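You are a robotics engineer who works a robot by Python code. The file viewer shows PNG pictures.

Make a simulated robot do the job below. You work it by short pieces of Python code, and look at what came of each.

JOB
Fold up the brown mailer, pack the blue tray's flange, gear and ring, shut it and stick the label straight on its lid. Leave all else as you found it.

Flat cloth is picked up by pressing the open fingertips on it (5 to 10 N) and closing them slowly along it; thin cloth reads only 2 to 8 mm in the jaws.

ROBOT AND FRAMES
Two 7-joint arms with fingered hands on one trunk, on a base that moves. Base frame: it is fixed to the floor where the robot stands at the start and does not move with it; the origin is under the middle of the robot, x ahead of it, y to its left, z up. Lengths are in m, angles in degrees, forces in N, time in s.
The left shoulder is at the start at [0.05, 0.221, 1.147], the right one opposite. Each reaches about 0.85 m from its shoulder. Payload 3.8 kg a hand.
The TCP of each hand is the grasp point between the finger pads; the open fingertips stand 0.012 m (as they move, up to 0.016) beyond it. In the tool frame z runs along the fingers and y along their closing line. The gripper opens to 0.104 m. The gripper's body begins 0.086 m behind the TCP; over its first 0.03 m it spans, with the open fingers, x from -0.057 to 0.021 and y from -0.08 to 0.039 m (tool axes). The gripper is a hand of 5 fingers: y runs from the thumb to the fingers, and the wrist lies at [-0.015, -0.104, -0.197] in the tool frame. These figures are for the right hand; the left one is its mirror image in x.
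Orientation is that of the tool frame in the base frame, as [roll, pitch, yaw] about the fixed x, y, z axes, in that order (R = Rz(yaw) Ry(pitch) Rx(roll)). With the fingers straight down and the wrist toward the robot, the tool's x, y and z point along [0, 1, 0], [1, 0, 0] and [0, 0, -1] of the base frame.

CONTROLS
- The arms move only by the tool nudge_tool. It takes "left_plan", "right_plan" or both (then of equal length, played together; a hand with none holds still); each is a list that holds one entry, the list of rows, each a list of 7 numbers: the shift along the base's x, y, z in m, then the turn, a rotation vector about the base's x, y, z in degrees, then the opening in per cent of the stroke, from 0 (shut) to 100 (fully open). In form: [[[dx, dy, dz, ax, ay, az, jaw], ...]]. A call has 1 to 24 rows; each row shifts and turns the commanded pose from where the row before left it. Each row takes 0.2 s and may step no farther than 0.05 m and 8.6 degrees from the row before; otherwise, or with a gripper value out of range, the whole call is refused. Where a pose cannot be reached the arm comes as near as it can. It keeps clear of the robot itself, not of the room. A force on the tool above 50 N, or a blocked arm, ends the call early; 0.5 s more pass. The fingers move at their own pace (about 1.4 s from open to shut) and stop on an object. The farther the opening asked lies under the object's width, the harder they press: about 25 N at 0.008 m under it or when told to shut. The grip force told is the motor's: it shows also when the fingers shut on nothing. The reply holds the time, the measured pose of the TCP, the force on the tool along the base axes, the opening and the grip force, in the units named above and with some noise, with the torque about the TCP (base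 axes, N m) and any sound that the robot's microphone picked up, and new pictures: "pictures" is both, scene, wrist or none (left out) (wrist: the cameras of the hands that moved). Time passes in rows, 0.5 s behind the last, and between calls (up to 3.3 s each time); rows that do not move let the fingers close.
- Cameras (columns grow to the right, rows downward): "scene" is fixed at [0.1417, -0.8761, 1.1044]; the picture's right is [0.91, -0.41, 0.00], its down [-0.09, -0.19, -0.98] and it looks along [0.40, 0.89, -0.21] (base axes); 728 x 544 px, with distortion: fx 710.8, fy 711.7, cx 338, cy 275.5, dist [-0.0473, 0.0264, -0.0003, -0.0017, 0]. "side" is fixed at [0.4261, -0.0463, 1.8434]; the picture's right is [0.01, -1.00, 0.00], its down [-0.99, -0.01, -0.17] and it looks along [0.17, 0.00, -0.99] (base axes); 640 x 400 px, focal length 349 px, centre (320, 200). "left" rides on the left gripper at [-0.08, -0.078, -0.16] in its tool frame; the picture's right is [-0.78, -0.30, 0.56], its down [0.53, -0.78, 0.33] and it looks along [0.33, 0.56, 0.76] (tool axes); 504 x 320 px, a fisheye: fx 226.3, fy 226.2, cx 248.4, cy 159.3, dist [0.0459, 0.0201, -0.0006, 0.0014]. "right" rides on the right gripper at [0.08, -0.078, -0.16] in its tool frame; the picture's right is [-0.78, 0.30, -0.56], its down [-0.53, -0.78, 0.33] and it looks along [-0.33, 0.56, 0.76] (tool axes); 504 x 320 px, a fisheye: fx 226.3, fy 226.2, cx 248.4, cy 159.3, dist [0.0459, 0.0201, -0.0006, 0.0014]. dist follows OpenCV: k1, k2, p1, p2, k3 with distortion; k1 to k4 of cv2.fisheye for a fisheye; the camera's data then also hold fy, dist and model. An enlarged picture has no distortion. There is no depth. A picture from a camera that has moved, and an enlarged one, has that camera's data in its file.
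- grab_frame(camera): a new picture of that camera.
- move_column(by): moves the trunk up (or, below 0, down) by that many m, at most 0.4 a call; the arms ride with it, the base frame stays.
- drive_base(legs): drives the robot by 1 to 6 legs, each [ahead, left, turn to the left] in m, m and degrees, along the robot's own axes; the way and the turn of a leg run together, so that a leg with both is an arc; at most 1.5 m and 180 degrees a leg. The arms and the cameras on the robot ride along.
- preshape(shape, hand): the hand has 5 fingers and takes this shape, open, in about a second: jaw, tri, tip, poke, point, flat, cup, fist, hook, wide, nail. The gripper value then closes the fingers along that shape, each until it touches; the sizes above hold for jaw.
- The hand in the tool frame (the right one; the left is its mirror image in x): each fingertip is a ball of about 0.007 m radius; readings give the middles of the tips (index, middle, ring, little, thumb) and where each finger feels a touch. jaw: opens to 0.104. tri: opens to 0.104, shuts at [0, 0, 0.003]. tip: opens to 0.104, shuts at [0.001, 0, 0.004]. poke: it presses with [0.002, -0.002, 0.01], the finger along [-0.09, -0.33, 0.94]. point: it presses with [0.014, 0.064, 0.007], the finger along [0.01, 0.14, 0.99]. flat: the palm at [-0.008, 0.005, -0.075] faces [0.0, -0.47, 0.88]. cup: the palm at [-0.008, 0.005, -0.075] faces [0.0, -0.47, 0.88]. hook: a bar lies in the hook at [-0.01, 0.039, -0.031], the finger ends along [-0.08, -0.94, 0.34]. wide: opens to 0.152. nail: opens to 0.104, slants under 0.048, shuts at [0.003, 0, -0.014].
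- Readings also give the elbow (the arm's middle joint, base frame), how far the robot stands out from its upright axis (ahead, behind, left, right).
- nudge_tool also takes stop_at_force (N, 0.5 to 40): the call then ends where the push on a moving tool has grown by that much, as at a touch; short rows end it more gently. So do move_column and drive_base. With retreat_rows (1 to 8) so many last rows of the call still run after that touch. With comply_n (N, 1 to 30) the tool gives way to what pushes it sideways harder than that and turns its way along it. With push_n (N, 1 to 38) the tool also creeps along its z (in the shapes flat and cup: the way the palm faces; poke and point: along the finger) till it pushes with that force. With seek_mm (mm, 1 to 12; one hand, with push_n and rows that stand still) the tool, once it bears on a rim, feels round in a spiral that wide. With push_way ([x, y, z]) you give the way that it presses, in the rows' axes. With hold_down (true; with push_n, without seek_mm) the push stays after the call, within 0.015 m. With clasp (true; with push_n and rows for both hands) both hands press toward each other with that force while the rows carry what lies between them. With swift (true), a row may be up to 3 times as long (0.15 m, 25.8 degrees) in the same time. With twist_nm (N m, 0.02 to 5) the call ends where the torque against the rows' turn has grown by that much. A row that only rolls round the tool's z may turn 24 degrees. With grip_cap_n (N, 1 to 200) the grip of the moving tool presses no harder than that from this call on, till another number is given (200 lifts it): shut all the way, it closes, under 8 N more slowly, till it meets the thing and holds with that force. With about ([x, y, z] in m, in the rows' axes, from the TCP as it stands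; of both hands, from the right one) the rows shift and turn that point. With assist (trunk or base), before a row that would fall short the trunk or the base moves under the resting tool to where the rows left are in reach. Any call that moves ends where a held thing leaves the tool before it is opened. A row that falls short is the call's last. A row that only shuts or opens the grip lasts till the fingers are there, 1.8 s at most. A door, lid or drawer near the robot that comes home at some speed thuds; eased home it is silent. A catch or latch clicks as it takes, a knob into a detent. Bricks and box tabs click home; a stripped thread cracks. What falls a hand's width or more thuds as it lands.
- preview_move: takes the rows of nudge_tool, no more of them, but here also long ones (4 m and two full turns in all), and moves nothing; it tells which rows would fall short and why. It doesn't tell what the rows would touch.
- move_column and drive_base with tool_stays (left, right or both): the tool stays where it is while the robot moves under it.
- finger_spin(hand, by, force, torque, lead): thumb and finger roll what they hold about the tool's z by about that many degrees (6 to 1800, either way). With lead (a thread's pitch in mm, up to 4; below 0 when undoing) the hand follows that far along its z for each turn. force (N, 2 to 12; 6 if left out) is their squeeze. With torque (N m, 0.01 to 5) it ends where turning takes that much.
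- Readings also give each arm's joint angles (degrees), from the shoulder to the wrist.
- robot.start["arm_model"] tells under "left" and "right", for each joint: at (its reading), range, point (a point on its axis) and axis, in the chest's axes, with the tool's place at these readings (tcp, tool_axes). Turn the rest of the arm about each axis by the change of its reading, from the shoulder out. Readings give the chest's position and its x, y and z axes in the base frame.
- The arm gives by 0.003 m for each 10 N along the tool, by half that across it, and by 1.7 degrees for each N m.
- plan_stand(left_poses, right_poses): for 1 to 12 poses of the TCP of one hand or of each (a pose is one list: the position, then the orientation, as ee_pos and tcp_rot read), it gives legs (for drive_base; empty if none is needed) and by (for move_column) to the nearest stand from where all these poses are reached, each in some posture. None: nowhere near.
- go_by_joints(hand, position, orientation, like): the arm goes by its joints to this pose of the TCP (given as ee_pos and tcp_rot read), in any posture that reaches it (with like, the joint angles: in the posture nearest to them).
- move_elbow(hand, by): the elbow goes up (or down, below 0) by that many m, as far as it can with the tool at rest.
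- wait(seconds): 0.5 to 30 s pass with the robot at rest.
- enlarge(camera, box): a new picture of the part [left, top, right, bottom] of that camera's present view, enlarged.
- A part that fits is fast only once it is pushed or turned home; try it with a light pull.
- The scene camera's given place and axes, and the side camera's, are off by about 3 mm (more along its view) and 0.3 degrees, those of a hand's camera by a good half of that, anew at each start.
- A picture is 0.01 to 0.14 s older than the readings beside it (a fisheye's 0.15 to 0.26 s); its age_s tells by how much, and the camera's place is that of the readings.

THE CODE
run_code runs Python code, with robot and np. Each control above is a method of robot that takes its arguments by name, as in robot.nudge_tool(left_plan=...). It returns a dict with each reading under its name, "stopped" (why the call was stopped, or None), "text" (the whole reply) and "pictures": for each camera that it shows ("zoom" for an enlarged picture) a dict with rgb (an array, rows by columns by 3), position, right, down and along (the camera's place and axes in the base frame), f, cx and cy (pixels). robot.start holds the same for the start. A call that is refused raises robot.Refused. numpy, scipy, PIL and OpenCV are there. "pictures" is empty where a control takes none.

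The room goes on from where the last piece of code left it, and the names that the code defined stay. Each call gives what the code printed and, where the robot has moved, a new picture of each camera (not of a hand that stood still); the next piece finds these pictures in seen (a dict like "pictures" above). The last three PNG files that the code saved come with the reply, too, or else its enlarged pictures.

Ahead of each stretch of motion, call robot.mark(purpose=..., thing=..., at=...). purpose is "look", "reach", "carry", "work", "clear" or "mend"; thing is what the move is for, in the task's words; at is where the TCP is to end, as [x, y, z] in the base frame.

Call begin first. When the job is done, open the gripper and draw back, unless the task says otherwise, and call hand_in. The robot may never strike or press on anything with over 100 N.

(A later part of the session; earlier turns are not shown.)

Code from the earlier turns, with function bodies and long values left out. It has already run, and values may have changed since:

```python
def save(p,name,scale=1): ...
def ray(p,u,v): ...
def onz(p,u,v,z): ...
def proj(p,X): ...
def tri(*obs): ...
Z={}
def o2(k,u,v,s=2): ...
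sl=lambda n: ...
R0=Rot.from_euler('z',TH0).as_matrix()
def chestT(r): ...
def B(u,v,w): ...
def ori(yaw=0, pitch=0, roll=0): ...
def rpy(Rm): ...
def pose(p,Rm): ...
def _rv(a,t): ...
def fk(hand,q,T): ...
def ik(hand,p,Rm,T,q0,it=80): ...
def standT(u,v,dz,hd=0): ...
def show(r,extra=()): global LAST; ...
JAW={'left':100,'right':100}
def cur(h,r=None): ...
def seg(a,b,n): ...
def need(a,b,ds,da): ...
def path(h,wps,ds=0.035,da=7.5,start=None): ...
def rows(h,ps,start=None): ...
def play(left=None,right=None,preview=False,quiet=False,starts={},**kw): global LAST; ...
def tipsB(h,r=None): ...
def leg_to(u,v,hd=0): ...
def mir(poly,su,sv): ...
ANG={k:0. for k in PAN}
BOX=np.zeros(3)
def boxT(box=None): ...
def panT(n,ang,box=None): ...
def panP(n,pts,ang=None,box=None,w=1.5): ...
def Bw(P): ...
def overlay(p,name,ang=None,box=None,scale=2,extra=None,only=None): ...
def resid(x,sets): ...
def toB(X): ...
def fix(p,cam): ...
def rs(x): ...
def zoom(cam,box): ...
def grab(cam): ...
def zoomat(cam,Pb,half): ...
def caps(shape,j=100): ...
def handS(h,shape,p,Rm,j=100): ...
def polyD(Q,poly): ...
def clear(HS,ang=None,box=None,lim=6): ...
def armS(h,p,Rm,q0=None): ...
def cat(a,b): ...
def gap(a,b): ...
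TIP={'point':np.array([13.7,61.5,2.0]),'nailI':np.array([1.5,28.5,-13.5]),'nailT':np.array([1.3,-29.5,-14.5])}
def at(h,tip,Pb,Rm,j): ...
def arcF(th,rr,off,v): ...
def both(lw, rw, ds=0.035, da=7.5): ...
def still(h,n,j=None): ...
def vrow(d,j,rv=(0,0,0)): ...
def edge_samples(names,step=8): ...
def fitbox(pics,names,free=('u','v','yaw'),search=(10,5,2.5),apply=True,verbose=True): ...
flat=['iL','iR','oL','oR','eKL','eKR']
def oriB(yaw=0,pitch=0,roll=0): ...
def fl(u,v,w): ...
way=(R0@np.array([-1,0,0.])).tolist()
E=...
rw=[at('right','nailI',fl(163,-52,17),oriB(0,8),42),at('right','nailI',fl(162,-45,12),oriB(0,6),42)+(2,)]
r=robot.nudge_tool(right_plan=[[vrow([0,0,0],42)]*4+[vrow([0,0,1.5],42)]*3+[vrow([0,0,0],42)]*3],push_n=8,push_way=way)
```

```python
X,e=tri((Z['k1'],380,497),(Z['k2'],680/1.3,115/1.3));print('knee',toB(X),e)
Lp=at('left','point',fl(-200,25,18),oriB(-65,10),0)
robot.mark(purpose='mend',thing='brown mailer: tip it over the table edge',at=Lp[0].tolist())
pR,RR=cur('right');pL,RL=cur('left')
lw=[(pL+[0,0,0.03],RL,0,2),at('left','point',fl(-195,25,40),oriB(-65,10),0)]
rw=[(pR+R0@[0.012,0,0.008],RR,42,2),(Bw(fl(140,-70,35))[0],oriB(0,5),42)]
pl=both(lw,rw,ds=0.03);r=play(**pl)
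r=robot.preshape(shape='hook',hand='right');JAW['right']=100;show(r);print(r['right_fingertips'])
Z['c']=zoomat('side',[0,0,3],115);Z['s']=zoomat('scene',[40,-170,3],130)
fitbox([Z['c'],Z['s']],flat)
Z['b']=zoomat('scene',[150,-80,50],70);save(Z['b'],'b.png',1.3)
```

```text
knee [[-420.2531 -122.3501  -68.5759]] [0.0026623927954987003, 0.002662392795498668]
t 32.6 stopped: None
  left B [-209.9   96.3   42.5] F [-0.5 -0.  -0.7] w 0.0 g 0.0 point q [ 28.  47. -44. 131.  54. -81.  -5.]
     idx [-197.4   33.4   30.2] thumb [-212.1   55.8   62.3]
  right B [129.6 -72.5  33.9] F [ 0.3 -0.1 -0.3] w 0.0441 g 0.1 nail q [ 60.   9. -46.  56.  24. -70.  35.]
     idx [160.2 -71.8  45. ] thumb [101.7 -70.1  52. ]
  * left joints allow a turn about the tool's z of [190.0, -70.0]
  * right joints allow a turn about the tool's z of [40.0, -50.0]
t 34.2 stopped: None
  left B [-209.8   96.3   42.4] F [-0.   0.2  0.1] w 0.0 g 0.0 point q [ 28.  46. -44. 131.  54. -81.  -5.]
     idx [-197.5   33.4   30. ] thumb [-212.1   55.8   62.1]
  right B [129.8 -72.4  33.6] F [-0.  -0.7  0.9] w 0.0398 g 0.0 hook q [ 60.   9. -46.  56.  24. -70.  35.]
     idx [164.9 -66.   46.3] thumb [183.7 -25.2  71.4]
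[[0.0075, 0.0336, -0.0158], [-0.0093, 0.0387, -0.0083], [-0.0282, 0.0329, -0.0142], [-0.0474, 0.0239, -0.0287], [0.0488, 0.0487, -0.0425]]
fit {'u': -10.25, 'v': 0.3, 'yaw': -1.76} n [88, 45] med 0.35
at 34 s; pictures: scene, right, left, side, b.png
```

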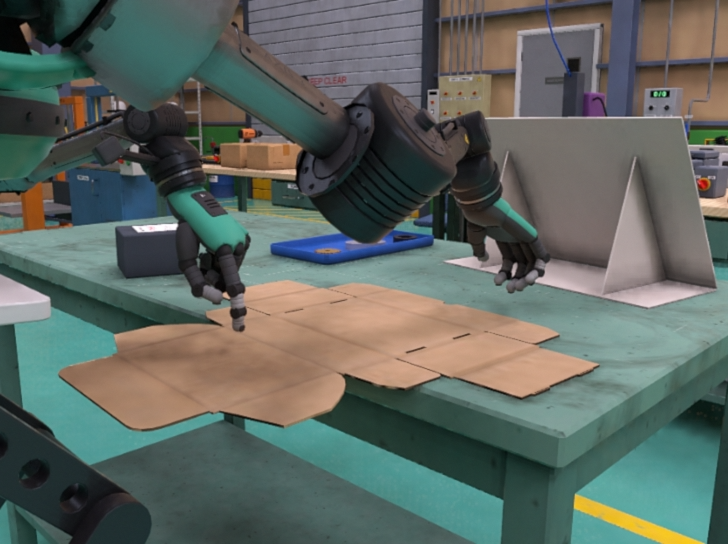

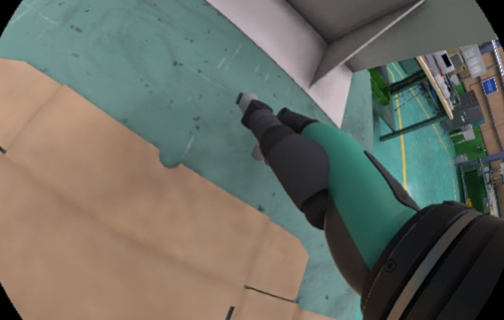

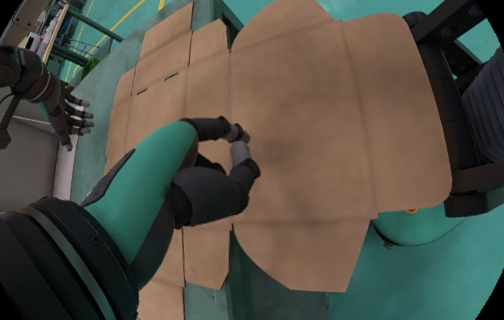

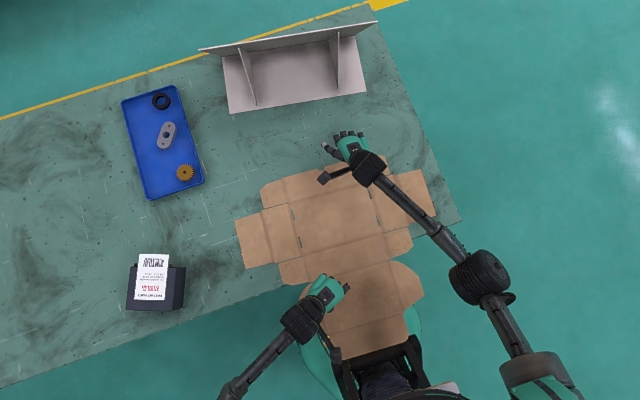

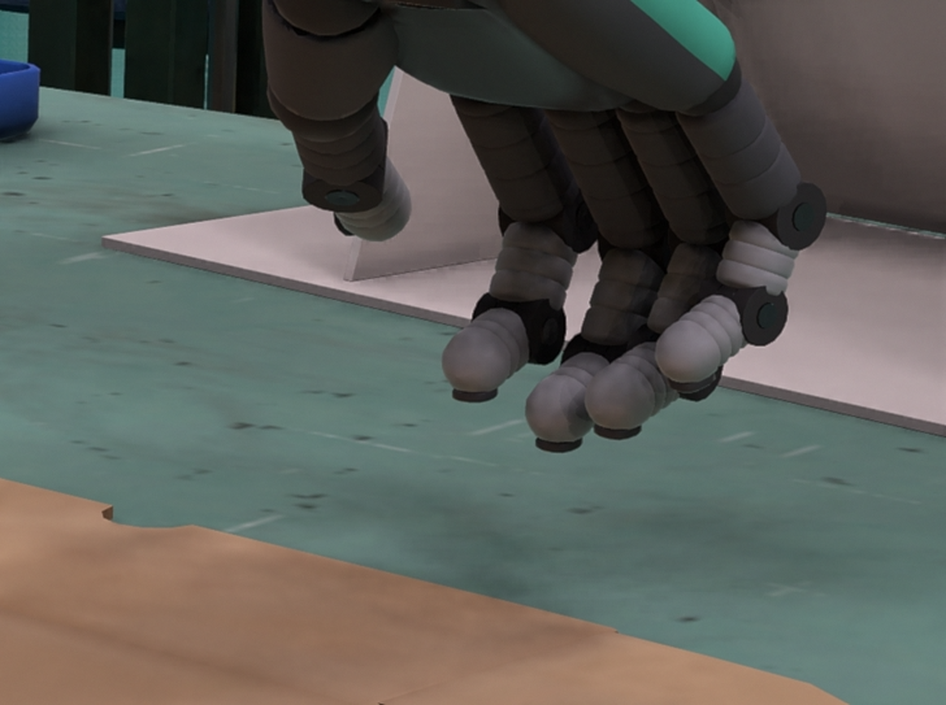

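```python
_caps0=caps
def caps(shape,j=100):
    if shape!='hook': return _caps0(shape,j)
    C=_caps0('point')[:6]
    for t,m in (((7.5,33.6,-15.8),(10,29,-70)),((-9.3,38.7,-8.3),(-9,33,-72)),((-28.2,32.9,-14.2),(-26,30,-75)),((-47.4,23.9,-28.7),(-43,24,-80))):
        t=np.array(t);d=t+[1,17,-6];pp=t+[1,25,-30]
        C+=[('fin',t,d,7.2),('fin',d,pp,7.5),('fin',pp,m,8),('nail',t+[0,1,3],t+[0,1,3],6.5)]
    C+=[('th',(8,-32,-88),(32,0,-68),15),('th',(32,0,-68),(44,30,-52),10),('th',(44,30,-52),(48.8,48.7,-42.5),8)]
    return C
TIP['hookI']=np.array([7.5,33.6,-15.8]);TIP['hookM']=np.array([-9.3,38.7,-8.3])
robot.mark(purpose='work',thing='brown mailer: tip it over the table edge',at=at('left','point',fl(-197,30,-2),oriB(-65,10),0)[0].tolist())
lw=[at('left','point',fl(-197,30,12),oriB(-65,10),0)+(2,),at('left','point',fl(-197,30,-2),oriB(-65,10),0)+(4,)]
rw=[at('right','hookM',fl(178,-65,25),oriB(10,5,-5),100)+(2,),at('right','hookM',fl(178,-65,13),oriB(12,5,-8),100)+(4,)]
print(clear(handS('right','hook',*rw[-1][:3])))
r=play(**both(lw,rw));print(tipsB('right').round(1))
Z['b']=zoomat('scene',[60,-130,20],150);save(Z['b'],'b.png',1.4)
```

```text
{'table:fin': 5.8, 'table:nail': 3.5}
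t 36.7 stopped: None
  left B [-217.6   95.7   14. ] F [0.9 0.  0.8] w 0.0958 g 0.0 point q [ 23.  48. -45. 130.  51. -74.  -8.]
     idx [-205.6   32.3    3.7] thumb [-220.4   55.8   35. ]
  right B [124.7 -71.    7.4] F [ 0.7 -0.5 -0.7] w 0.0398 g 0.0 hook q [ 59.   8. -50.  54.  24. -65.  23.]
     idx [156.1 -55.1  19.1] thumb [166.2  -8.3  37.4]
  * left_touch [[-0.0098, 0.0696, 0.0051], None, None, None, None]
  * left joints allow a turn about the tool's z of [200.0, -110.0]
  * right joints allow a turn about the tool's z of [50.0, -40.0]
[[ 156.1  -55.1   19.1]
 [ 163.3  -72.7   15.8]
 [ 161.3  -89.8   23.5]
 [ 157.2 -108.2   41.7]
 [ 166.2   -8.3   37.4]]
at 37 s; pictures: scene, right, left, side, b.png
```

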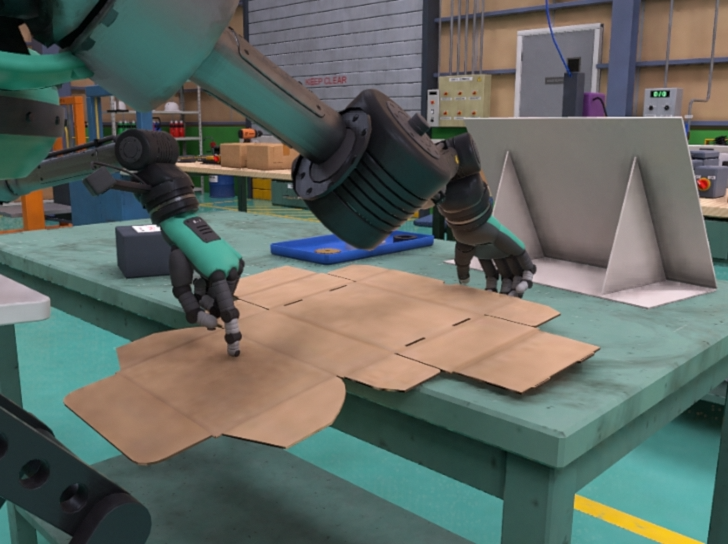

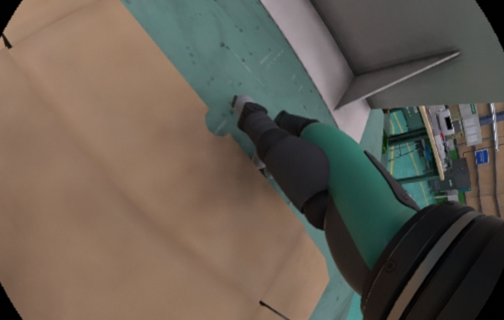

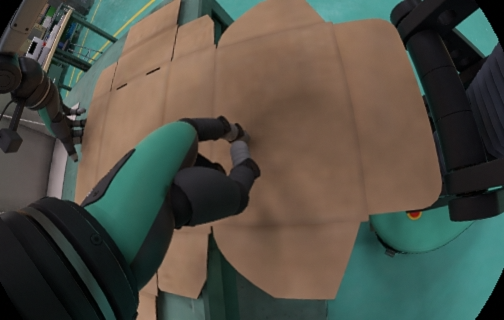

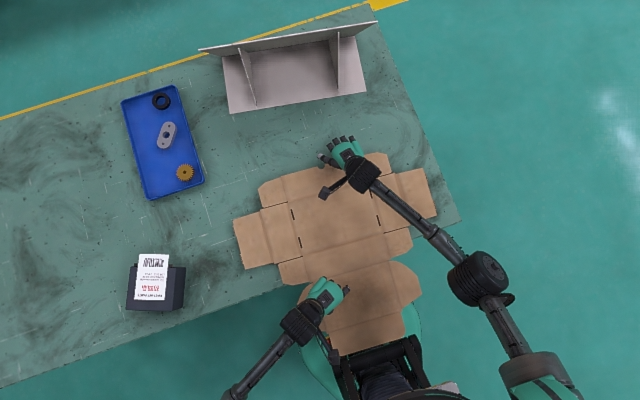

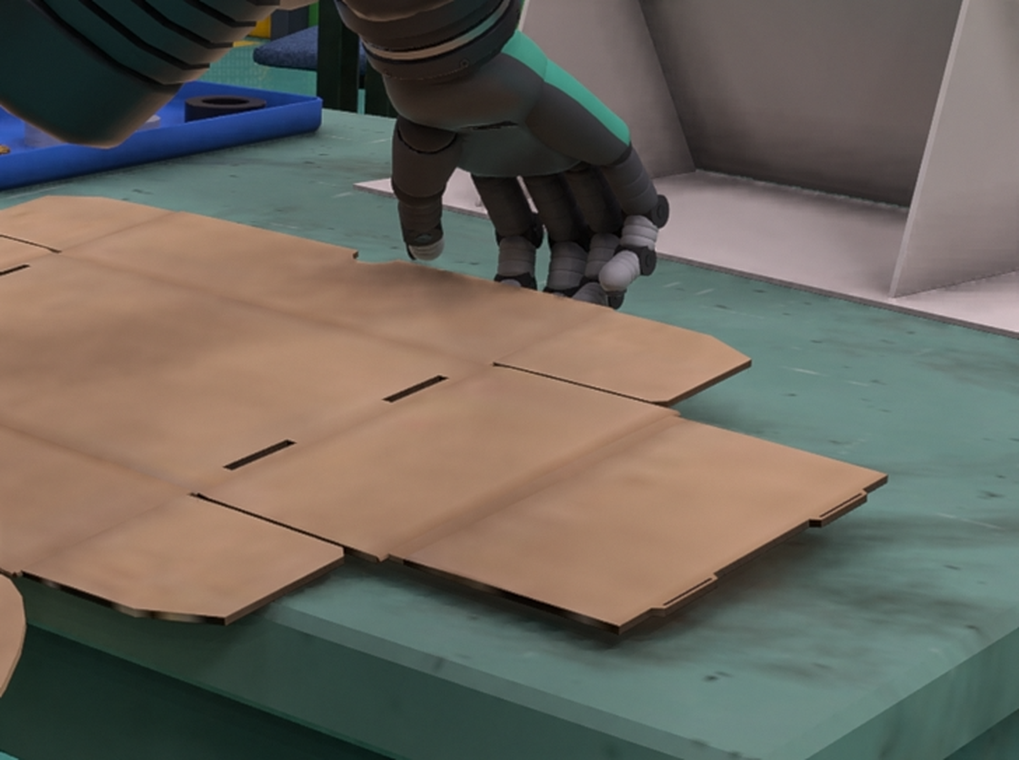

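```python
def onplane(p,u,v,Pb,nb):
    o,d=ray(p,u,v);o=toB(o)[0];d=d@R0;return o+d*((np.array(Pb)-o)@nb)/(d@nb)
vax=boxT()[:3,1]
for q,px in (((135.6,-190),(751,363)),((70.8,-280),(887,476)),((-70.8,-280),(620,626)),((153.4,11),(357,251))):
    print(q,fl(*q,3).round(1),onplane(Z['b'],px[0]/1.4,px[1]/1.4,fl(*q,3),vax).round(1))
for rl in (0,8,15):
    p,Rm,_=at('right','hookM',fl(178,-65,12),oriB(12,5,rl),100);print(rl,toB(np.array(r['right_fingertips'])@Rm.T+p).round(0).tolist())
```

```text
(135.6, -190) [ 119.4 -193.8    3. ] [ 119.2 -193.8   28.7]
(70.8, -280) [  51.9 -281.7    3. ] [  51.5 -281.7   21.9]
(-70.8, -280) [ -89.6 -277.4    3. ] [ -89.7 -277.4    8. ]
(153.4, 11) [143.4   6.6   3. ] [142.    6.6  34. ]
0 [[157.0, -54.0, 20.0], [164.0, -71.0, 14.0], [162.0, -89.0, 20.0], [158.0, -110.0, 35.0], [168.0, -10.0, 44.0]]
8 [[158.0, -55.0, 22.0], [164.0, -71.0, 14.0], [162.0, -90.0, 17.0], [158.0, -112.0, 30.0], [170.0, -15.0, 52.0]]
15 [[158.0, -56.0, 24.0], [164.0, -72.0, 14.0], [162.0, -90.0, 15.0], [158.0, -114.0, 25.0], [171.0, -20.0, 58.0]]
at 37 s; pictures: none, as the robot has not moved
```

```python
robot.mark(purpose='reach',thing='brown mailer: hook under the front wall',at=at('right','hookM',fl(140,-65,10),oriB(12,5,14),100)[0].tolist())
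pL,RL=cur('left')
lw=[(pL+[0,0,-0.002],RL,0),(pL+[0,0,-0.002],RL,0)]
rw=[at('right','hookM',fl(175,-65,10),oriB(12,5,14),100),at('right','hookM',fl(140,-65,10),oriB(12,5,14),100)+(4,)]
r=play(**both(lw,rw));print(tipsB('right').round(1))
Z['b']=zoomat('scene',[110,-90,20],80);save(Z['b'],'b.png',1.2)
```

```text
t 38.6 stopped: None
  left B [-217.8   95.8   12.1] F [-1.   1.   1.1] w 0.0 g 0.1 point q [ 23.  49. -46. 130.  51. -74.  -8.]
     idx [-205.8   34.2    1.2] thumb [-220.6   55.9   33.1]
  right B [ 89.5 -63.6   6.8] F [-0.5  0.8 -0.5] w 0.0398 g 0.0 hook q [ 49.  17. -40.  68.  40. -63.  22.]
     idx [122.1 -53.4  21. ] thumb [135.2 -16.3  53.9]
  * left_touch [[-0.0096, 0.0691, 0.0053], None, None, None, None]
  * left joints allow a turn about the tool's z of [200.0, -110.0]
  * right joints allow a turn about the tool's z of [80.0, -50.0]
[[ 122.1  -53.4   21. ]
 [ 128.4  -68.7   11.2]
 [ 126.2  -87.4   12.4]
 [ 122.7 -111.    23.1]
 [ 135.2  -16.3   53.9]]
at 39 s; pictures: scene, right, left, side, b.png
```

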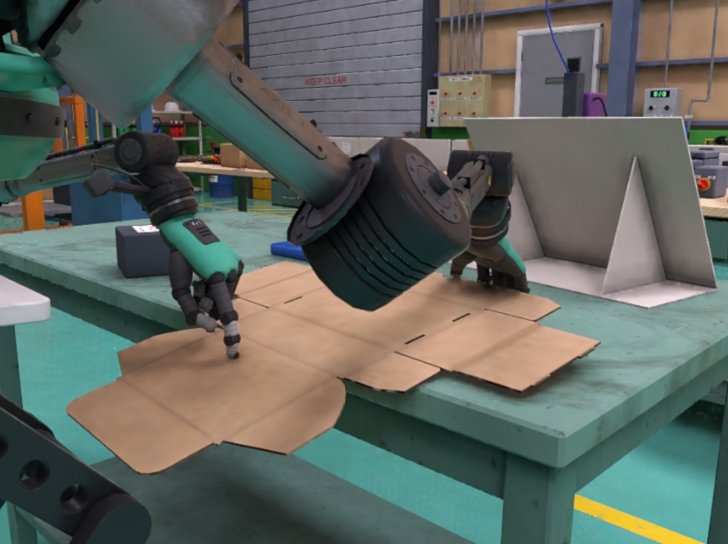

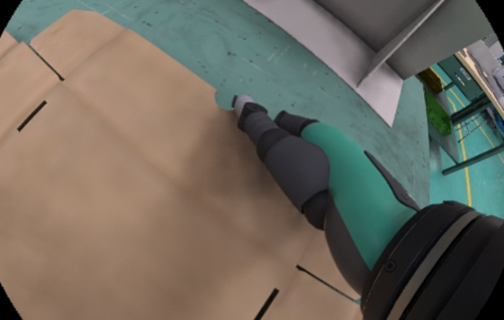

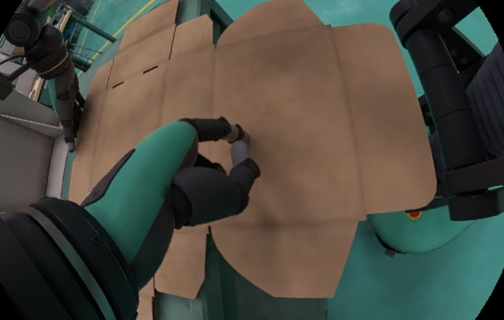

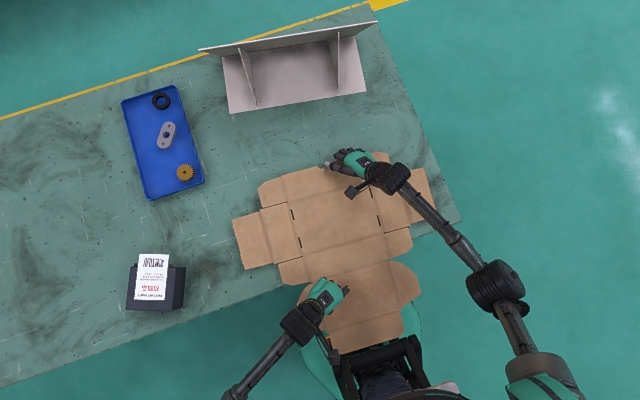

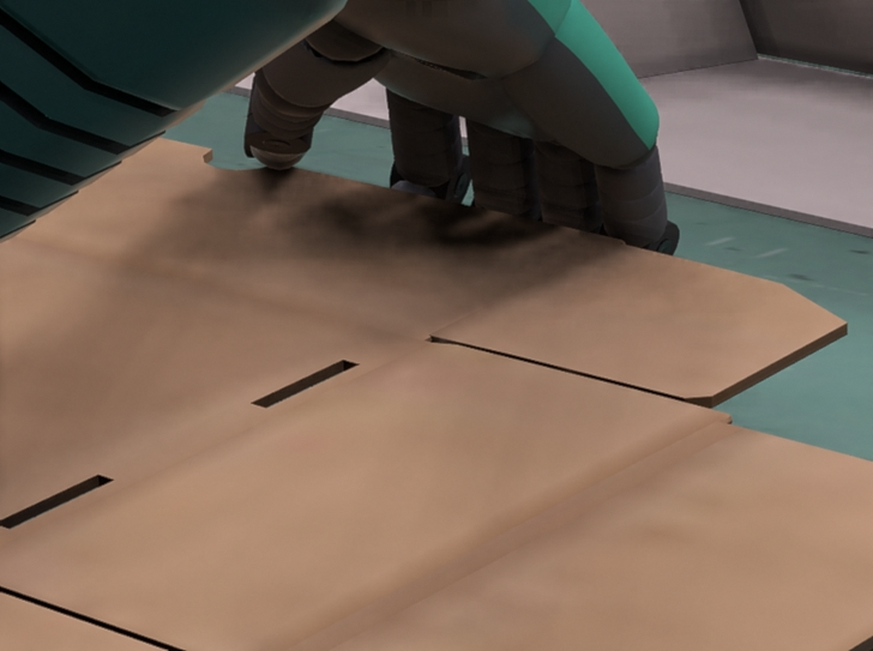

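```python
def minang(HS,n,lo=0,hi=175,ang=None,pans=None):
    # the least angle of panel n that clears the hand, coming from above
    a=dict(ang or ANG);last=None
    for t in np.arange(hi,lo,-1.0):
        a[n]=t;c=clear(HS,a,lim=0)
        if any(k.split(':')[0] in (pans or [n]) for k in c): return last,c
        last=t
    return lo,{}
Lh=at('left','point',fl(12,45,11),oriB(-35,12),0)
HL=cat(handS('left','point',*Lh),armS('left',*Lh[:2])[0])
ARC=[]
for th,rr,off,yw,pt,rl in [(30,60,17,12,5,14),(45,60,17,14,3,12),(60,60,17,16,0,10),(75,60,16,18,0,8),(90,60,15,20,0,6),(105,60,14,20,0,6),(120,60,13,20,0,6)]:
    w=at('right','hookM',arcF(th,rr,off,-60),oriB(yw,pt,rl),100);A,q,e=armS('right',*w[:2]);H=handS('right','hook',*w);ARC.append(w)
    a,c=minang(H,'F',hi=150,pans=['F','eFR']);print(th,a,c,gap(HL,cat(H,A)),clear(HL,{**ANG,'F':a}),round(e*1000))
robot.mark(purpose='work',thing='brown mailer: hold the floor down',at=Lh[0].tolist())
lw=[at('left','point',fl(-190,30,30),oriB(-62,10),0)+(2,),at('left','point',fl(0,44,42),oriB(-37,12),0),at('left','point',fl(12,45,27),oriB(-35,12),0),at('left','point',fl(12,45,14),oriB(-35,12),0)+(3,)]
r=play(left=path('left',lw),quiet=True)
r=robot.nudge_tool(**still('left',7),push_n=10,push_way=[0,0,-1],hold_down=True);show(r);print(tipsB('right').round(1))
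Z['c']=zoomat('side',[0,0,3],115);Z['s']=zoomat('scene',[40,-170,3],130)
fitbox([Z['c'],Z['s']],flat)
ANG['F']=25;Z['b']=zoomat('scene',[110,-130,20],80);fitbox([Z['b']],['F','eFR'],free=('F',),search=(10,5,2));overlay(Z['b'],'b.png',scale=1.3)
```

```text
30 81.0 {'F:th': -0.4} (104, 'flange', 'cam') {'floor:idx': 0.7, 'table:idx': 3.7} 0
45 50.0 {'F:fin': -0.9} (93, 'cam', 'cam') {'floor:idx': 0.7, 'table:idx': 3.7} 0
60 65.0 {'F:fin': -0.3} (76, 'cam', 'cam') {'floor:idx': 0.7, 'table:idx': 3.7} 0
75 79.0 {'F:fin': -1.1} (64, 'cam', 'cam') {'floor:idx': 0.7, 'table:idx': 3.7} 0
90 94.0 {'F:fin': -0.3} (51, 'cam', 'cam') {'floor:idx': 0.7, 'table:idx': 3.7} 0
105 107.0 {'F:fin': -1.0, 'F:nail': -0.3} (41, 'cam', 'cam') {'floor:idx': 0.7, 'table:idx': 3.7} 0
120 121.0 {'F:nail': -0.0} (33, 'cam', 'cam') {'floor:idx': 0.7, 'table:idx': 3.7} 0
t 43.2 stopped: None
  left B [-34.7  90.1  25.4] F [-3.1  0.4  9.3] w 0.0962 g 0.0 point q [ 41.  28. -44.  98.  43. -80.   8.]
     idx [ 6.3 43.1 13.3] thumb [-16.7  54.1  45.9]
  right B [ 87.5 -64.2   5.1] F [ 2.  -0.6 -4.5] w 0.0398 g 0.0 hook q [ 49.  16. -40.  67.  40. -63.  22.]
     idx [120.5 -53.4  19.4] thumb [133.7 -17.   51.8]
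  * left_mean force [-2.79, -0.61, 7.57]
  * left_still pressing with 10
  * left_touch [[-0.0098, 0.068, 0.0051], None, None, None, None]
  * right_mean force [2.8, -0.14, -3.24]
  * right_touch [[0.0109, 0.0444, -0.0274], None, None, [-0.045, 0.0219, -0.0344], None]
  * left joints allow a turn about the tool's z of [100.0, -80.0]
[[ 120.5  -53.4   19.4]
 [ 126.8  -70.1   10.5]
 [ 124.3  -88.    10.3]
 [ 120.8 -111.7   21. ]
 [ 133.7  -17.    51.8]]
fit {'u': -12.16, 'v': -0.43, 'yaw': -2.4} n [76, 30] med 0.47
fit {'F': 22.89} n [19] med 0.28
at 43 s; pictures: scene, left, side, b.png
```

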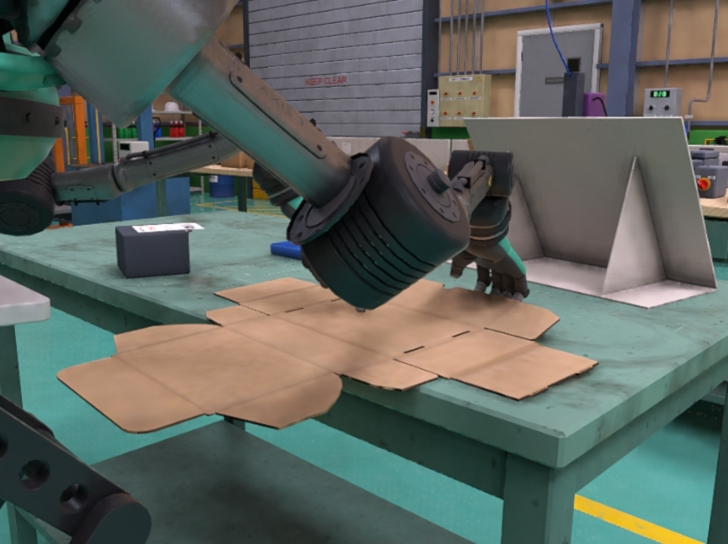

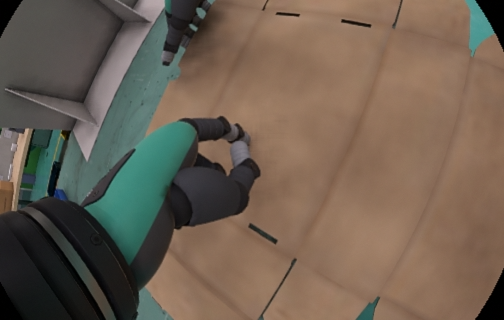

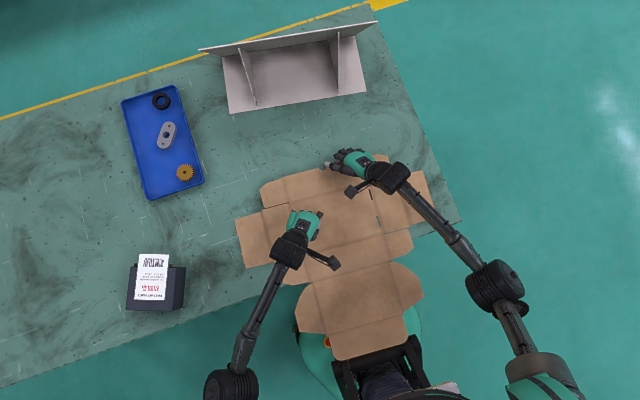

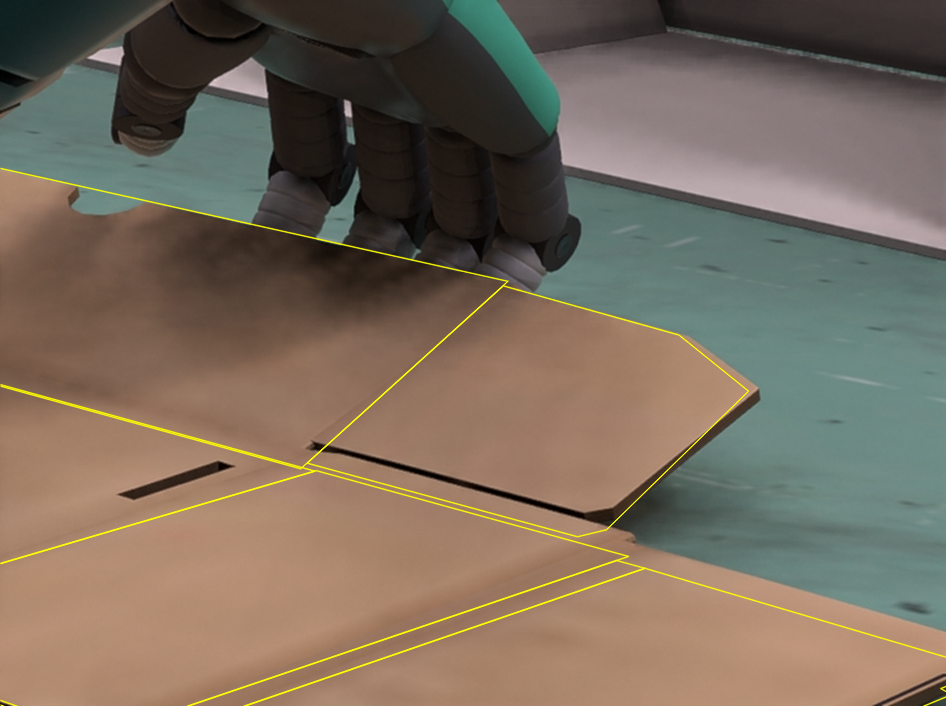

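```python
r=robot.nudge_tool(**still('left',3),push_n=15,push_way=[0,0,-1],hold_down=True);LAST=r
BOX[:]=[-12.5,-0.4,-2.3]
def hookarc(spec): return [at('right','hookM',arcF(th,rr,off,-60),oriB(yw,pt,rl),100)+(2,) for th,rr,off,yw,pt,rl in spec]
rw=hookarc([(38,61,17,13,4,13),(52,61,17,15,2,11),(65,61,16,16,0,10),(78,61,16,18,0,8),(90,61,15,20,0,6)])
robot.mark(purpose='work',thing='brown mailer: fold the front wall',at=rw[-1][0].tolist())
r=play(right=path('right',rw)+[rw[-1][:3]]*2)
Z['c']=zoomat('side',[0,0,3],115);Z['s']=zoomat('scene',[40,-170,3],130)
fitbox([Z['c'],Z['s']],flat)
ANG['F']=88;Z['b']=zoomat('scene',[70,-130,40],90);fitbox([Z['b']],['F','eFR','eFL'],free=('F',),search=(10,5,2));overlay(Z['b'],'b.png',scale=1.3)
```

```text
t 46.8 stopped: None
  left B [-35.2  89.6  22.6] F [-4.3  3.1 13.9] w 0.0001 g 0.0 point q [ 40.  29. -44.  98.  42. -78.   7.]
     idx [ 6.1 41.7 12. ] thumb [-17.4  53.8  43.7]
  right B [ 37.3 -65.6  57.4] F [ 3.4 -0.5  0.4] w 0.04 g 0.1 hook q [ 44.  26. -42.  92.  35. -70.  24.]
     idx [ 66.8 -49.3  75.8] thumb [ 70.   -8.1 104. ]
  * left_mean force [-4.77, 1.24, 14.66]
  * left_still pressing with 15
  * left_touch [[-0.0122, 0.0687, 0.005], None, None, None, None]
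  * right_mean force [2.69, 1.44, -1.17]
  * right_touch [[0.009, 0.0298, -0.0135], None, None, None, None]
  * right joints allow a turn about the tool's z of [120.0, -100.0]
fit {'u': -11.0, 'v': -1.13, 'yaw': -2.21} n [81, 46] med 0.32
fit {'F': 90.97} n [14] med 0.56
at 47 s; pictures: scene, right, left, side, b.png
```

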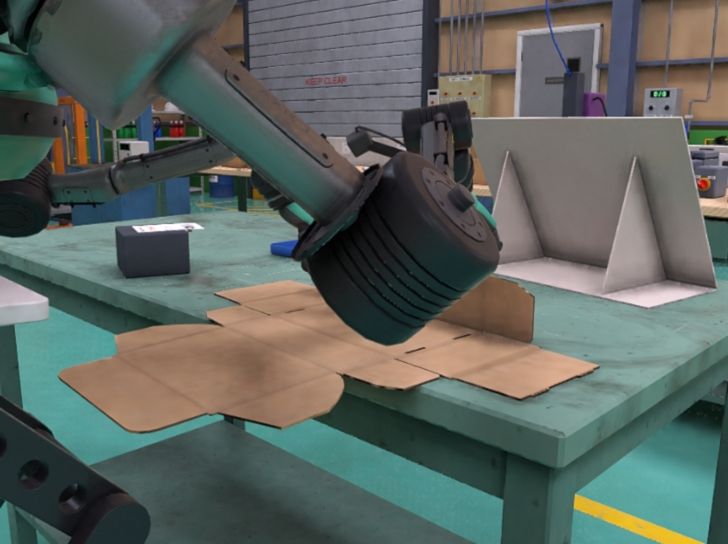

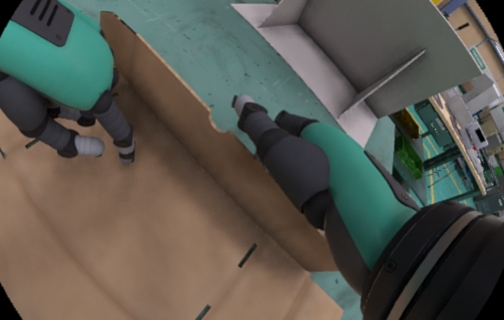

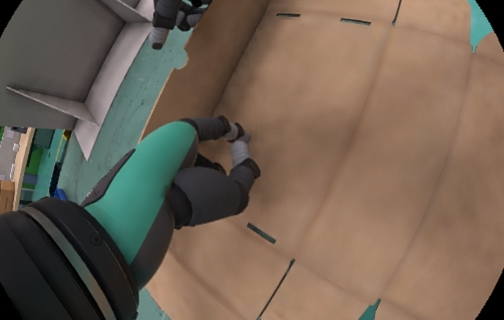

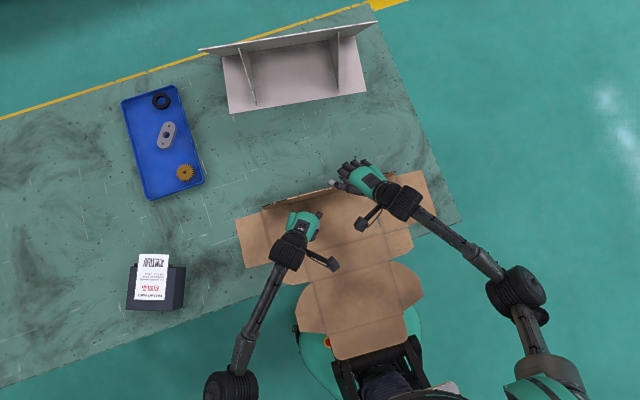

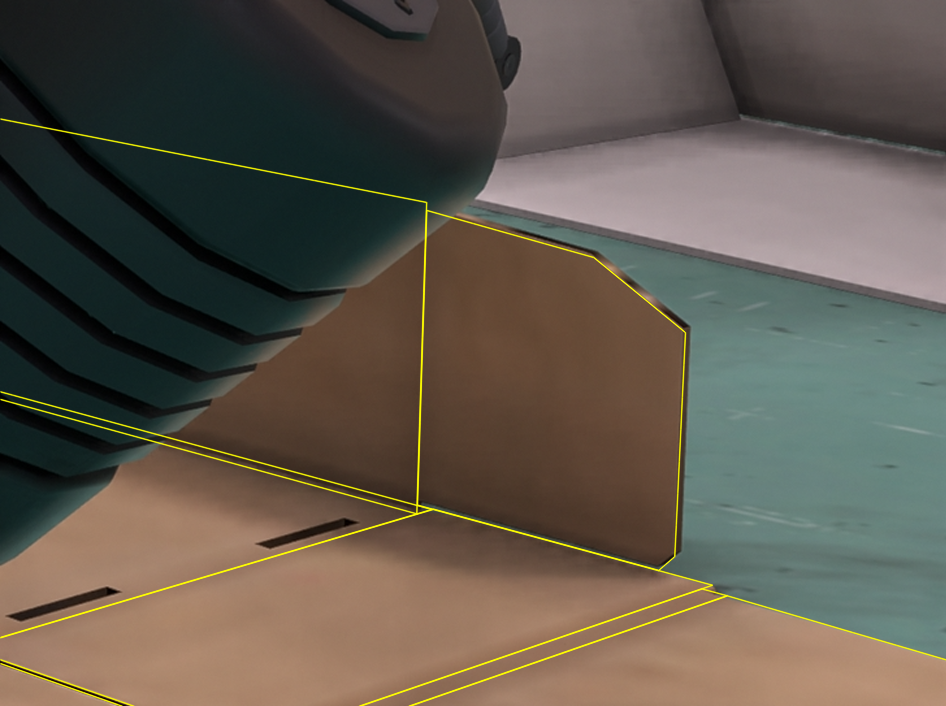

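```python
rw=hookarc([(100,57,15,20,0,4),(110,56,14,20,0,3),(119,56,14,20,0,2)])
for w in rw:
    H=handS('right','hook',*w[:3]);print(minang(H,'F',hi=150,pans=['F','eFR']),gap(cat(handS('left','point',*cur('left')),armS('left',*cur('left'))[0]),cat(H,armS('right',*w[:2])[0])))
robot.mark(purpose='work',thing='brown mailer: fold the front wall',at=rw[-1][0].tolist())
r=play(right=path('right',rw)+[rw[-1][:3]]*2)
def fitF(n='F',pans=('F','eFR','eFL'),guess=None,P=(70,-150,40),search=(12,5,2)):
    if guess is not None: ANG[n]=guess
    Z['b']=zoomat('scene',P,90);fitbox([Z['b']],list(pans),free=(n,),search=search)
fitF(guess=115)
rw=hookarc([(100,57,16,20,0,4),(80,58,18,22,0,4)])
robot.mark(purpose='clear',thing='brown mailer: front wall',at=rw[-1][0].tolist())
r=play(right=path('right',rw)+[rw[-1][:3]]*2)
fitF(guess=92);overlay(Z['b'],'b.png',scale=1.3)
```

```text
(np.float64(103.0), {'F:fin': -0.0}) (43, 'cam', 'cam')
(np.float64(112.0), {'F:fin': -0.4}) (34, 'cam', 'cam')
(np.float64(119.0), {'F:fin': -1.1, 'F:nail': -1.0}) (26, 'cam', 'cam')
t 48.5 stopped: None
  left B [-35.   89.   22.7] F [-3.   1.2 15.3] w 0.0958 g 0.0 point q [ 40.  29. -44.  98.  42. -78.   7.]
     idx [ 6.4 41.2 12.1] thumb [-17.2  53.3  43.8]
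  right B [ 11.7 -65.2  52.3] F [2.7 0.3 1.2] w 0.04 g 0.1 hook q [ 41.  27. -44.  99.  30. -73.  28.]
     idx [ 40.2 -48.5  68.3] thumb [43.7 -4.6 95.4]
  * left_mean force [-2.88, 1.01, 14.58]
  * left_still pressing with 15
  * left_touch [[-0.0121, 0.0694, 0.0046], None, None, None, None]
  * right_mean force [2.61, 0.96, 0.99]
  * right_touch [[0.0115, 0.0294, -0.009], None, None, None, None]
  * right joints allow a turn about the tool's z of [80.0, -120.0]
fit {'F': 116.48} n [11] med 0.42
t 50.6 stopped: None
  left B [-35.   89.1  22.6] F [-3.2  1.7 15. ] w 0.0958 g 0.0 point q [ 40.  29. -44.  98.  42. -78.   7.]
     idx [ 6.4 41.2 12.1] thumb [-17.2  53.4  43.7]
  right B [ 50.9 -69.   43.7] F [ 2.  -0.1  0.2] w 0.04 g 0.1 hook q [ 46.  24. -43.  86.  36. -68.  20.]
     idx [ 79.1 -51.5  59.4] thumb [81.6 -8.2 87.5]
  * left_mean force [-3.09, 1.25, 14.75]
  * left_still pressing with 15
  * left_touch [[-0.0114, 0.0685, 0.0054], None, None, None, None]
  * right_mean force [1.21, 0.35, 0.36]
  * right_touch [[0.0098, 0.0287, -0.0171], None, None, None, None]
  * right joints allow a turn about the tool's z of [110.0, -80.0]
fit {'F': 80.35} n [9] med 0.28
at 51 s; pictures: scene, right, left, side, b.png
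```

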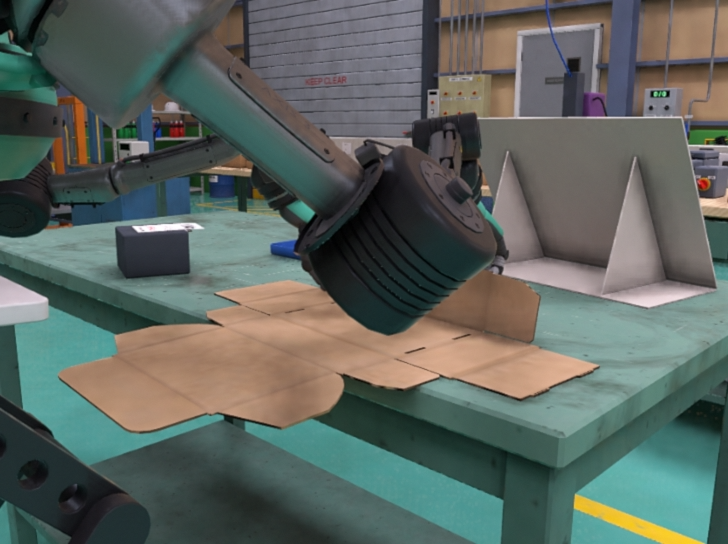

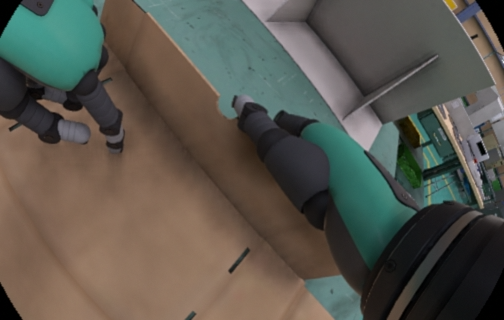

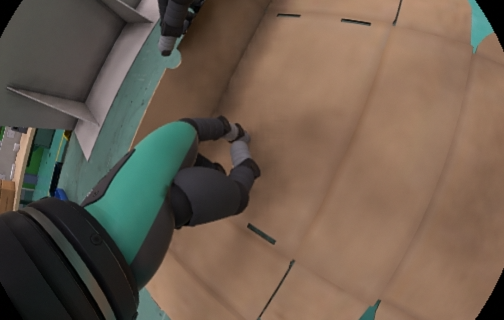

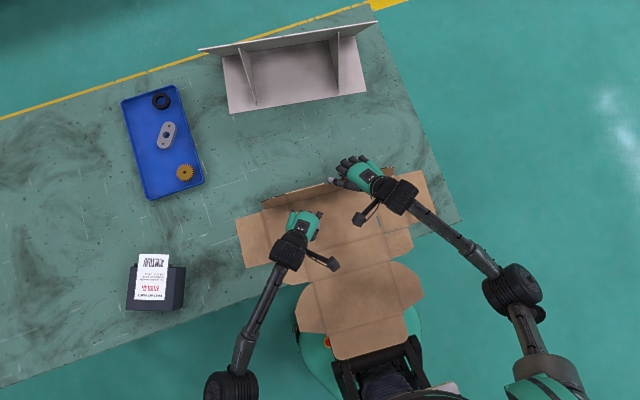

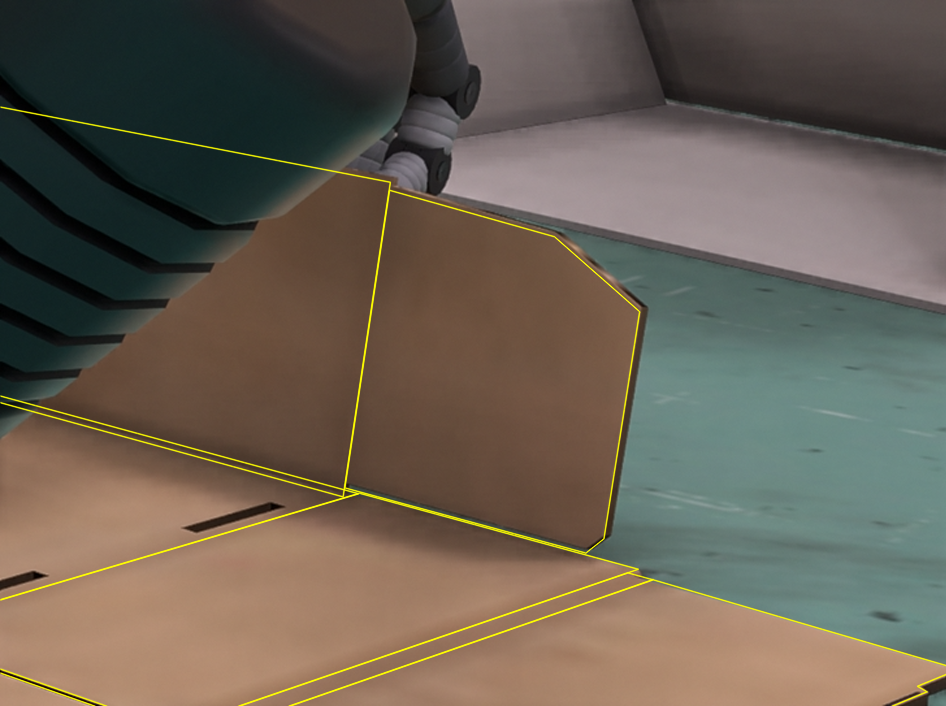

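```python
for s_ in (3,8):
    r=robot.wait(seconds=s_);LAST=r;print(r['time'],(R0.T@np.array(r['right_contact_force'])).round(2),r.get('right_mean force'),r['right_wrist_torque'],r.get('right_touch'),r.get('left_still pressing with'))
```

```text
53.6 [ 2.63 -1.28 -0.2 ] [1.47, 0.17, -0.29] [-0.02, 0.03, -0.04] [[0.0098, 0.0284, -0.0168], None, None, None, None] 15
61.6 [ 1.36 -0.34 -0.3 ] [1.27, 0.16, -0.22] [0.0, 0.05, -0.03] [[0.0115, 0.0281, -0.0172], None, None, None, None] 15
at 62 s; pictures: scene, side
```

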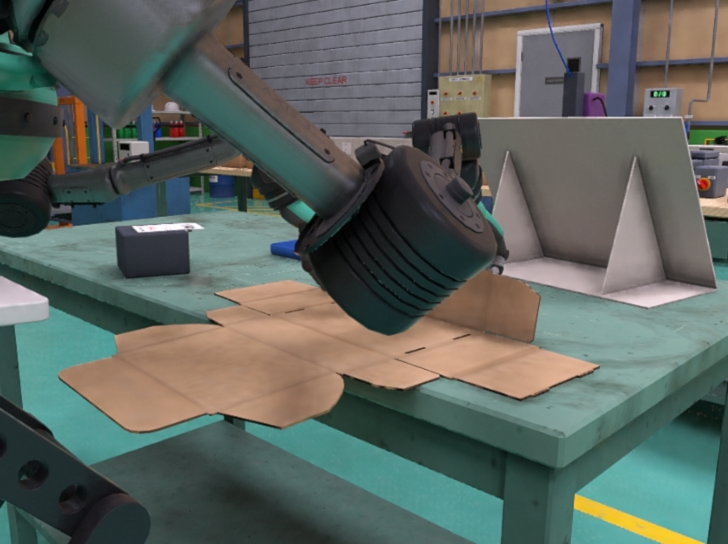

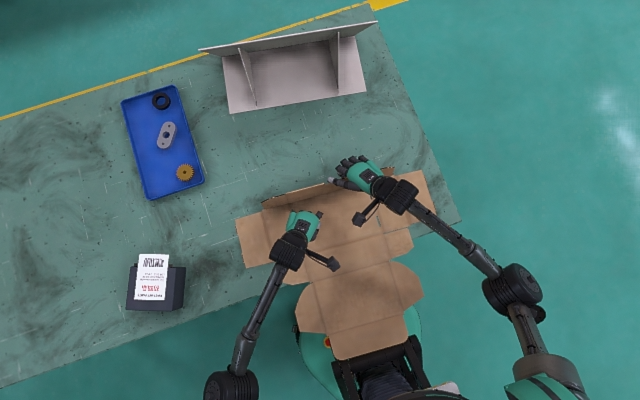

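```python
rw=hookarc([(62,60,18,20,0,6),(45,61,18,18,2,8)])
robot.mark(purpose='clear',thing='brown mailer: front wall',at=rw[-1][0].tolist())
r=play(right=path('right',rw)+[rw[-1][:3]]*2)
fitF(guess=58);overlay(Z['b'],'b.png',scale=1.0)
```

```text
t 63.2 stopped: None
  left B [-35.1  89.5  20.8] F [-2.2  1.3 14.9] w 0.0958 g 0.0 point q [ 40.  29. -44.  98.  42. -78.   7.]
     idx [ 6.2 41.6 10.3] thumb [-17.4  53.8  41.9]
  right B [ 81.3 -65.3  27.1] F [-0.3  0.8  0.6] w 0.0397 g 0.0 hook q [ 49.  19. -42.  74.  37. -65.  19.]
     idx [112.1 -50.3  43.7] thumb [118.5 -10.   73.1]
  * left_mean force [-1.95, 0.76, 14.75]
  * left_still pressing with 15
  * left_touch [[-0.012, 0.069, 0.0053], None, None, None, None]
  * right_mean force [0.25, 0.19, -0.11]
  * right joints allow a turn about the tool's z of [90.0, -60.0]
fit {'F': 59.0} n [17] med 0.49
at 63 s; pictures: scene, right, side, b.png
```

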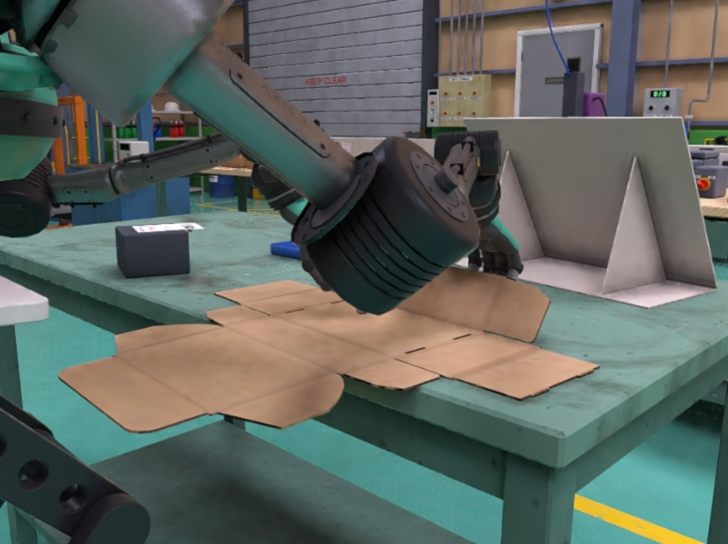

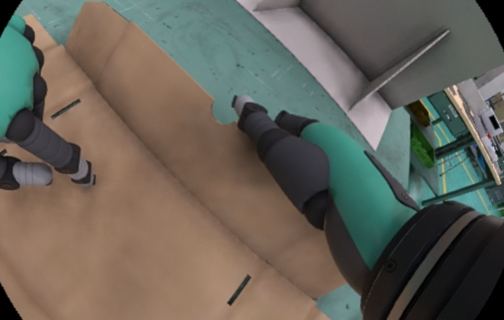

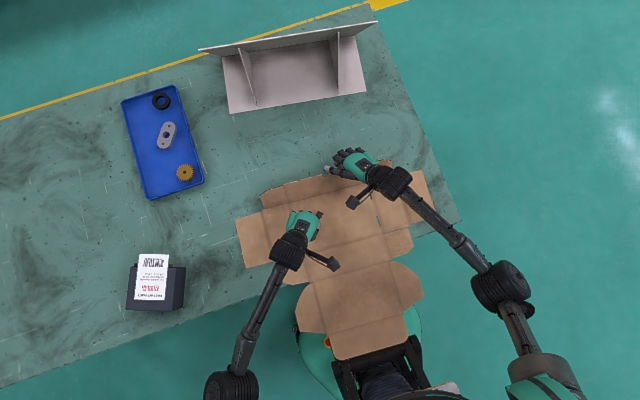

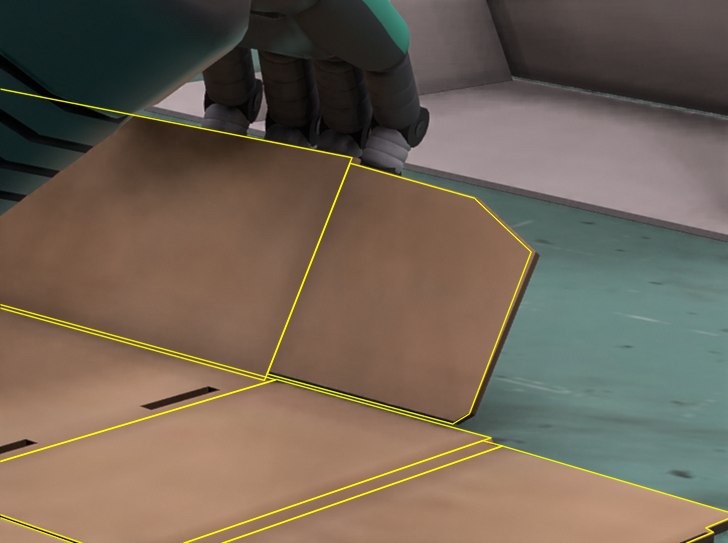

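```python
Lh=at('left','point',fl(-42,45,11),oriB(-50,12),0)
HL=cat(handS('left','point',*Lh),armS('left',*Lh[:2])[0])
rw=hookarc([(62,58,17,18,0,6),(80,57,16,20,0,5),(98,56,15,22,0,4),(115,56,14,24,0,3),(131,56,13.5,25,0,2),(146,56,13,25,0,2)])
for w in rw[2:]:
    H=handS('right','hook',*w[:3]);a,c=minang(H,'F',hi=170,pans=['F','eFR']);print(a,c,gap(HL,cat(H,armS('right',*w[:2])[0])),clear(HL,{**ANG,'F':a}))
robot.mark(purpose='work',thing='brown mailer: hold the floor down',at=Lh[0].tolist())
pL,RL=cur('left')
r=play(left=path('left',[(pL+[0,0,0.026],RL,0,2),at('left','point',fl(-42,45,30),oriB(-50,12),0)+(3,)]),quiet=True)
print(tipsB('left')[0])
r=play(left=path('left',[at('left','point',fl(-42,45,13),oriB(-50,12),0)+(2,)]),quiet=True)
r=robot.nudge_tool(**still('left',7),push_n=14,push_way=[0,0,-1],hold_down=True);LAST=r;print(tipsB('left')[0],r['left_contact_force'])
Z['c']=zoomat('side',[0,0,3],115);Z['s']=zoomat('scene',[40,-170,3],130)
fitbox([Z['c'],Z['s']],flat)
rw=hookarc([(62,58,17,18,0,6),(80,57,16,20,0,5),(98,56,15,22,0,4),(115,56,14,24,0,3),(131,56,13.5,25,0,2),(146,56,13,25,0,2)])
robot.mark(purpose='work',thing='brown mailer: fold the front wall',at=rw[-1][0].tolist())
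r=play(right=path('right',rw)+[rw[-1][:3]]*2)
Z['c']=zoomat('side',[0,0,3],115);Z['s']=zoomat('scene',[40,-170,3],130)
fitbox([Z['c'],Z['s']],flat)
fitF(guess=144,P=(40,-150,30));overlay(Z['b'],'b.png',scale=1.0)
```

```text
101.0 {'F:fin': -0.9} (100, 'cam', 'cam') {'floor:idx': 0.7, 'table:idx': 3.7}
117.0 {'F:fin': -0.2, 'F:nail': -0.1} (88, 'cam', 'cam') {'floor:idx': 0.7, 'table:idx': 3.7}
131.0 {'F:nail': -0.4} (78, 'cam', 'cam') {'floor:idx': 0.7, 'table:idx': 3.7}
144.0 {'F:nail': -0.4} (72, 'cam', 'cam') {'floor:idx': 0.7, 'table:idx': 3.7}
[-55.3196  46.3678  21.1091]
[-50.8112  44.5907   9.9539] [-3.3, 2.0, 13.4]
fit {'u': -10.93, 'v': -1.22, 'yaw': -2.23} n [73, 46] med 0.31
t 70.1 stopped: None
  left B [-75.7  98.6  20.3] F [-2.4  1.4 14.2] w 0.0 g 0.2 point q [ 37.  34. -43. 104.  51. -77.  -7.]
     idx [-47.2  38.9   9.8] thumb [-68.3  59.3  41.3]
  right B [-11.1 -70.6  38.1] F [ 6.5 -0.3  4.3] w 0.0397 g 0.1 hook q [ 38.  31. -44. 103.  33. -70.  25.]
     idx [ 16.8 -51.9  55.5] thumb [15.9 -7.6 81.2]
  * left_mean force [-2.49, 0.81, 13.29]
  * left_still pressing with 14
  * left_touch [[-0.014, 0.0711, 0.0039], None, None, None, None]
  * right_mean force [6.01, 1.3, 3.83]
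  * right_touch [[0.0111, 0.0293, -0.01], None, None, None, None]
  * right joints allow a turn about the tool's z of [100.0, -130.0]
fit {'u': -13.42, 'v': -2.51, 'yaw': -3.35} n [90, 51] med 0.36
fit {'F': 143.43} n [5] med 4.14
at 70 s; pictures: scene, right, left, side, b.png
```

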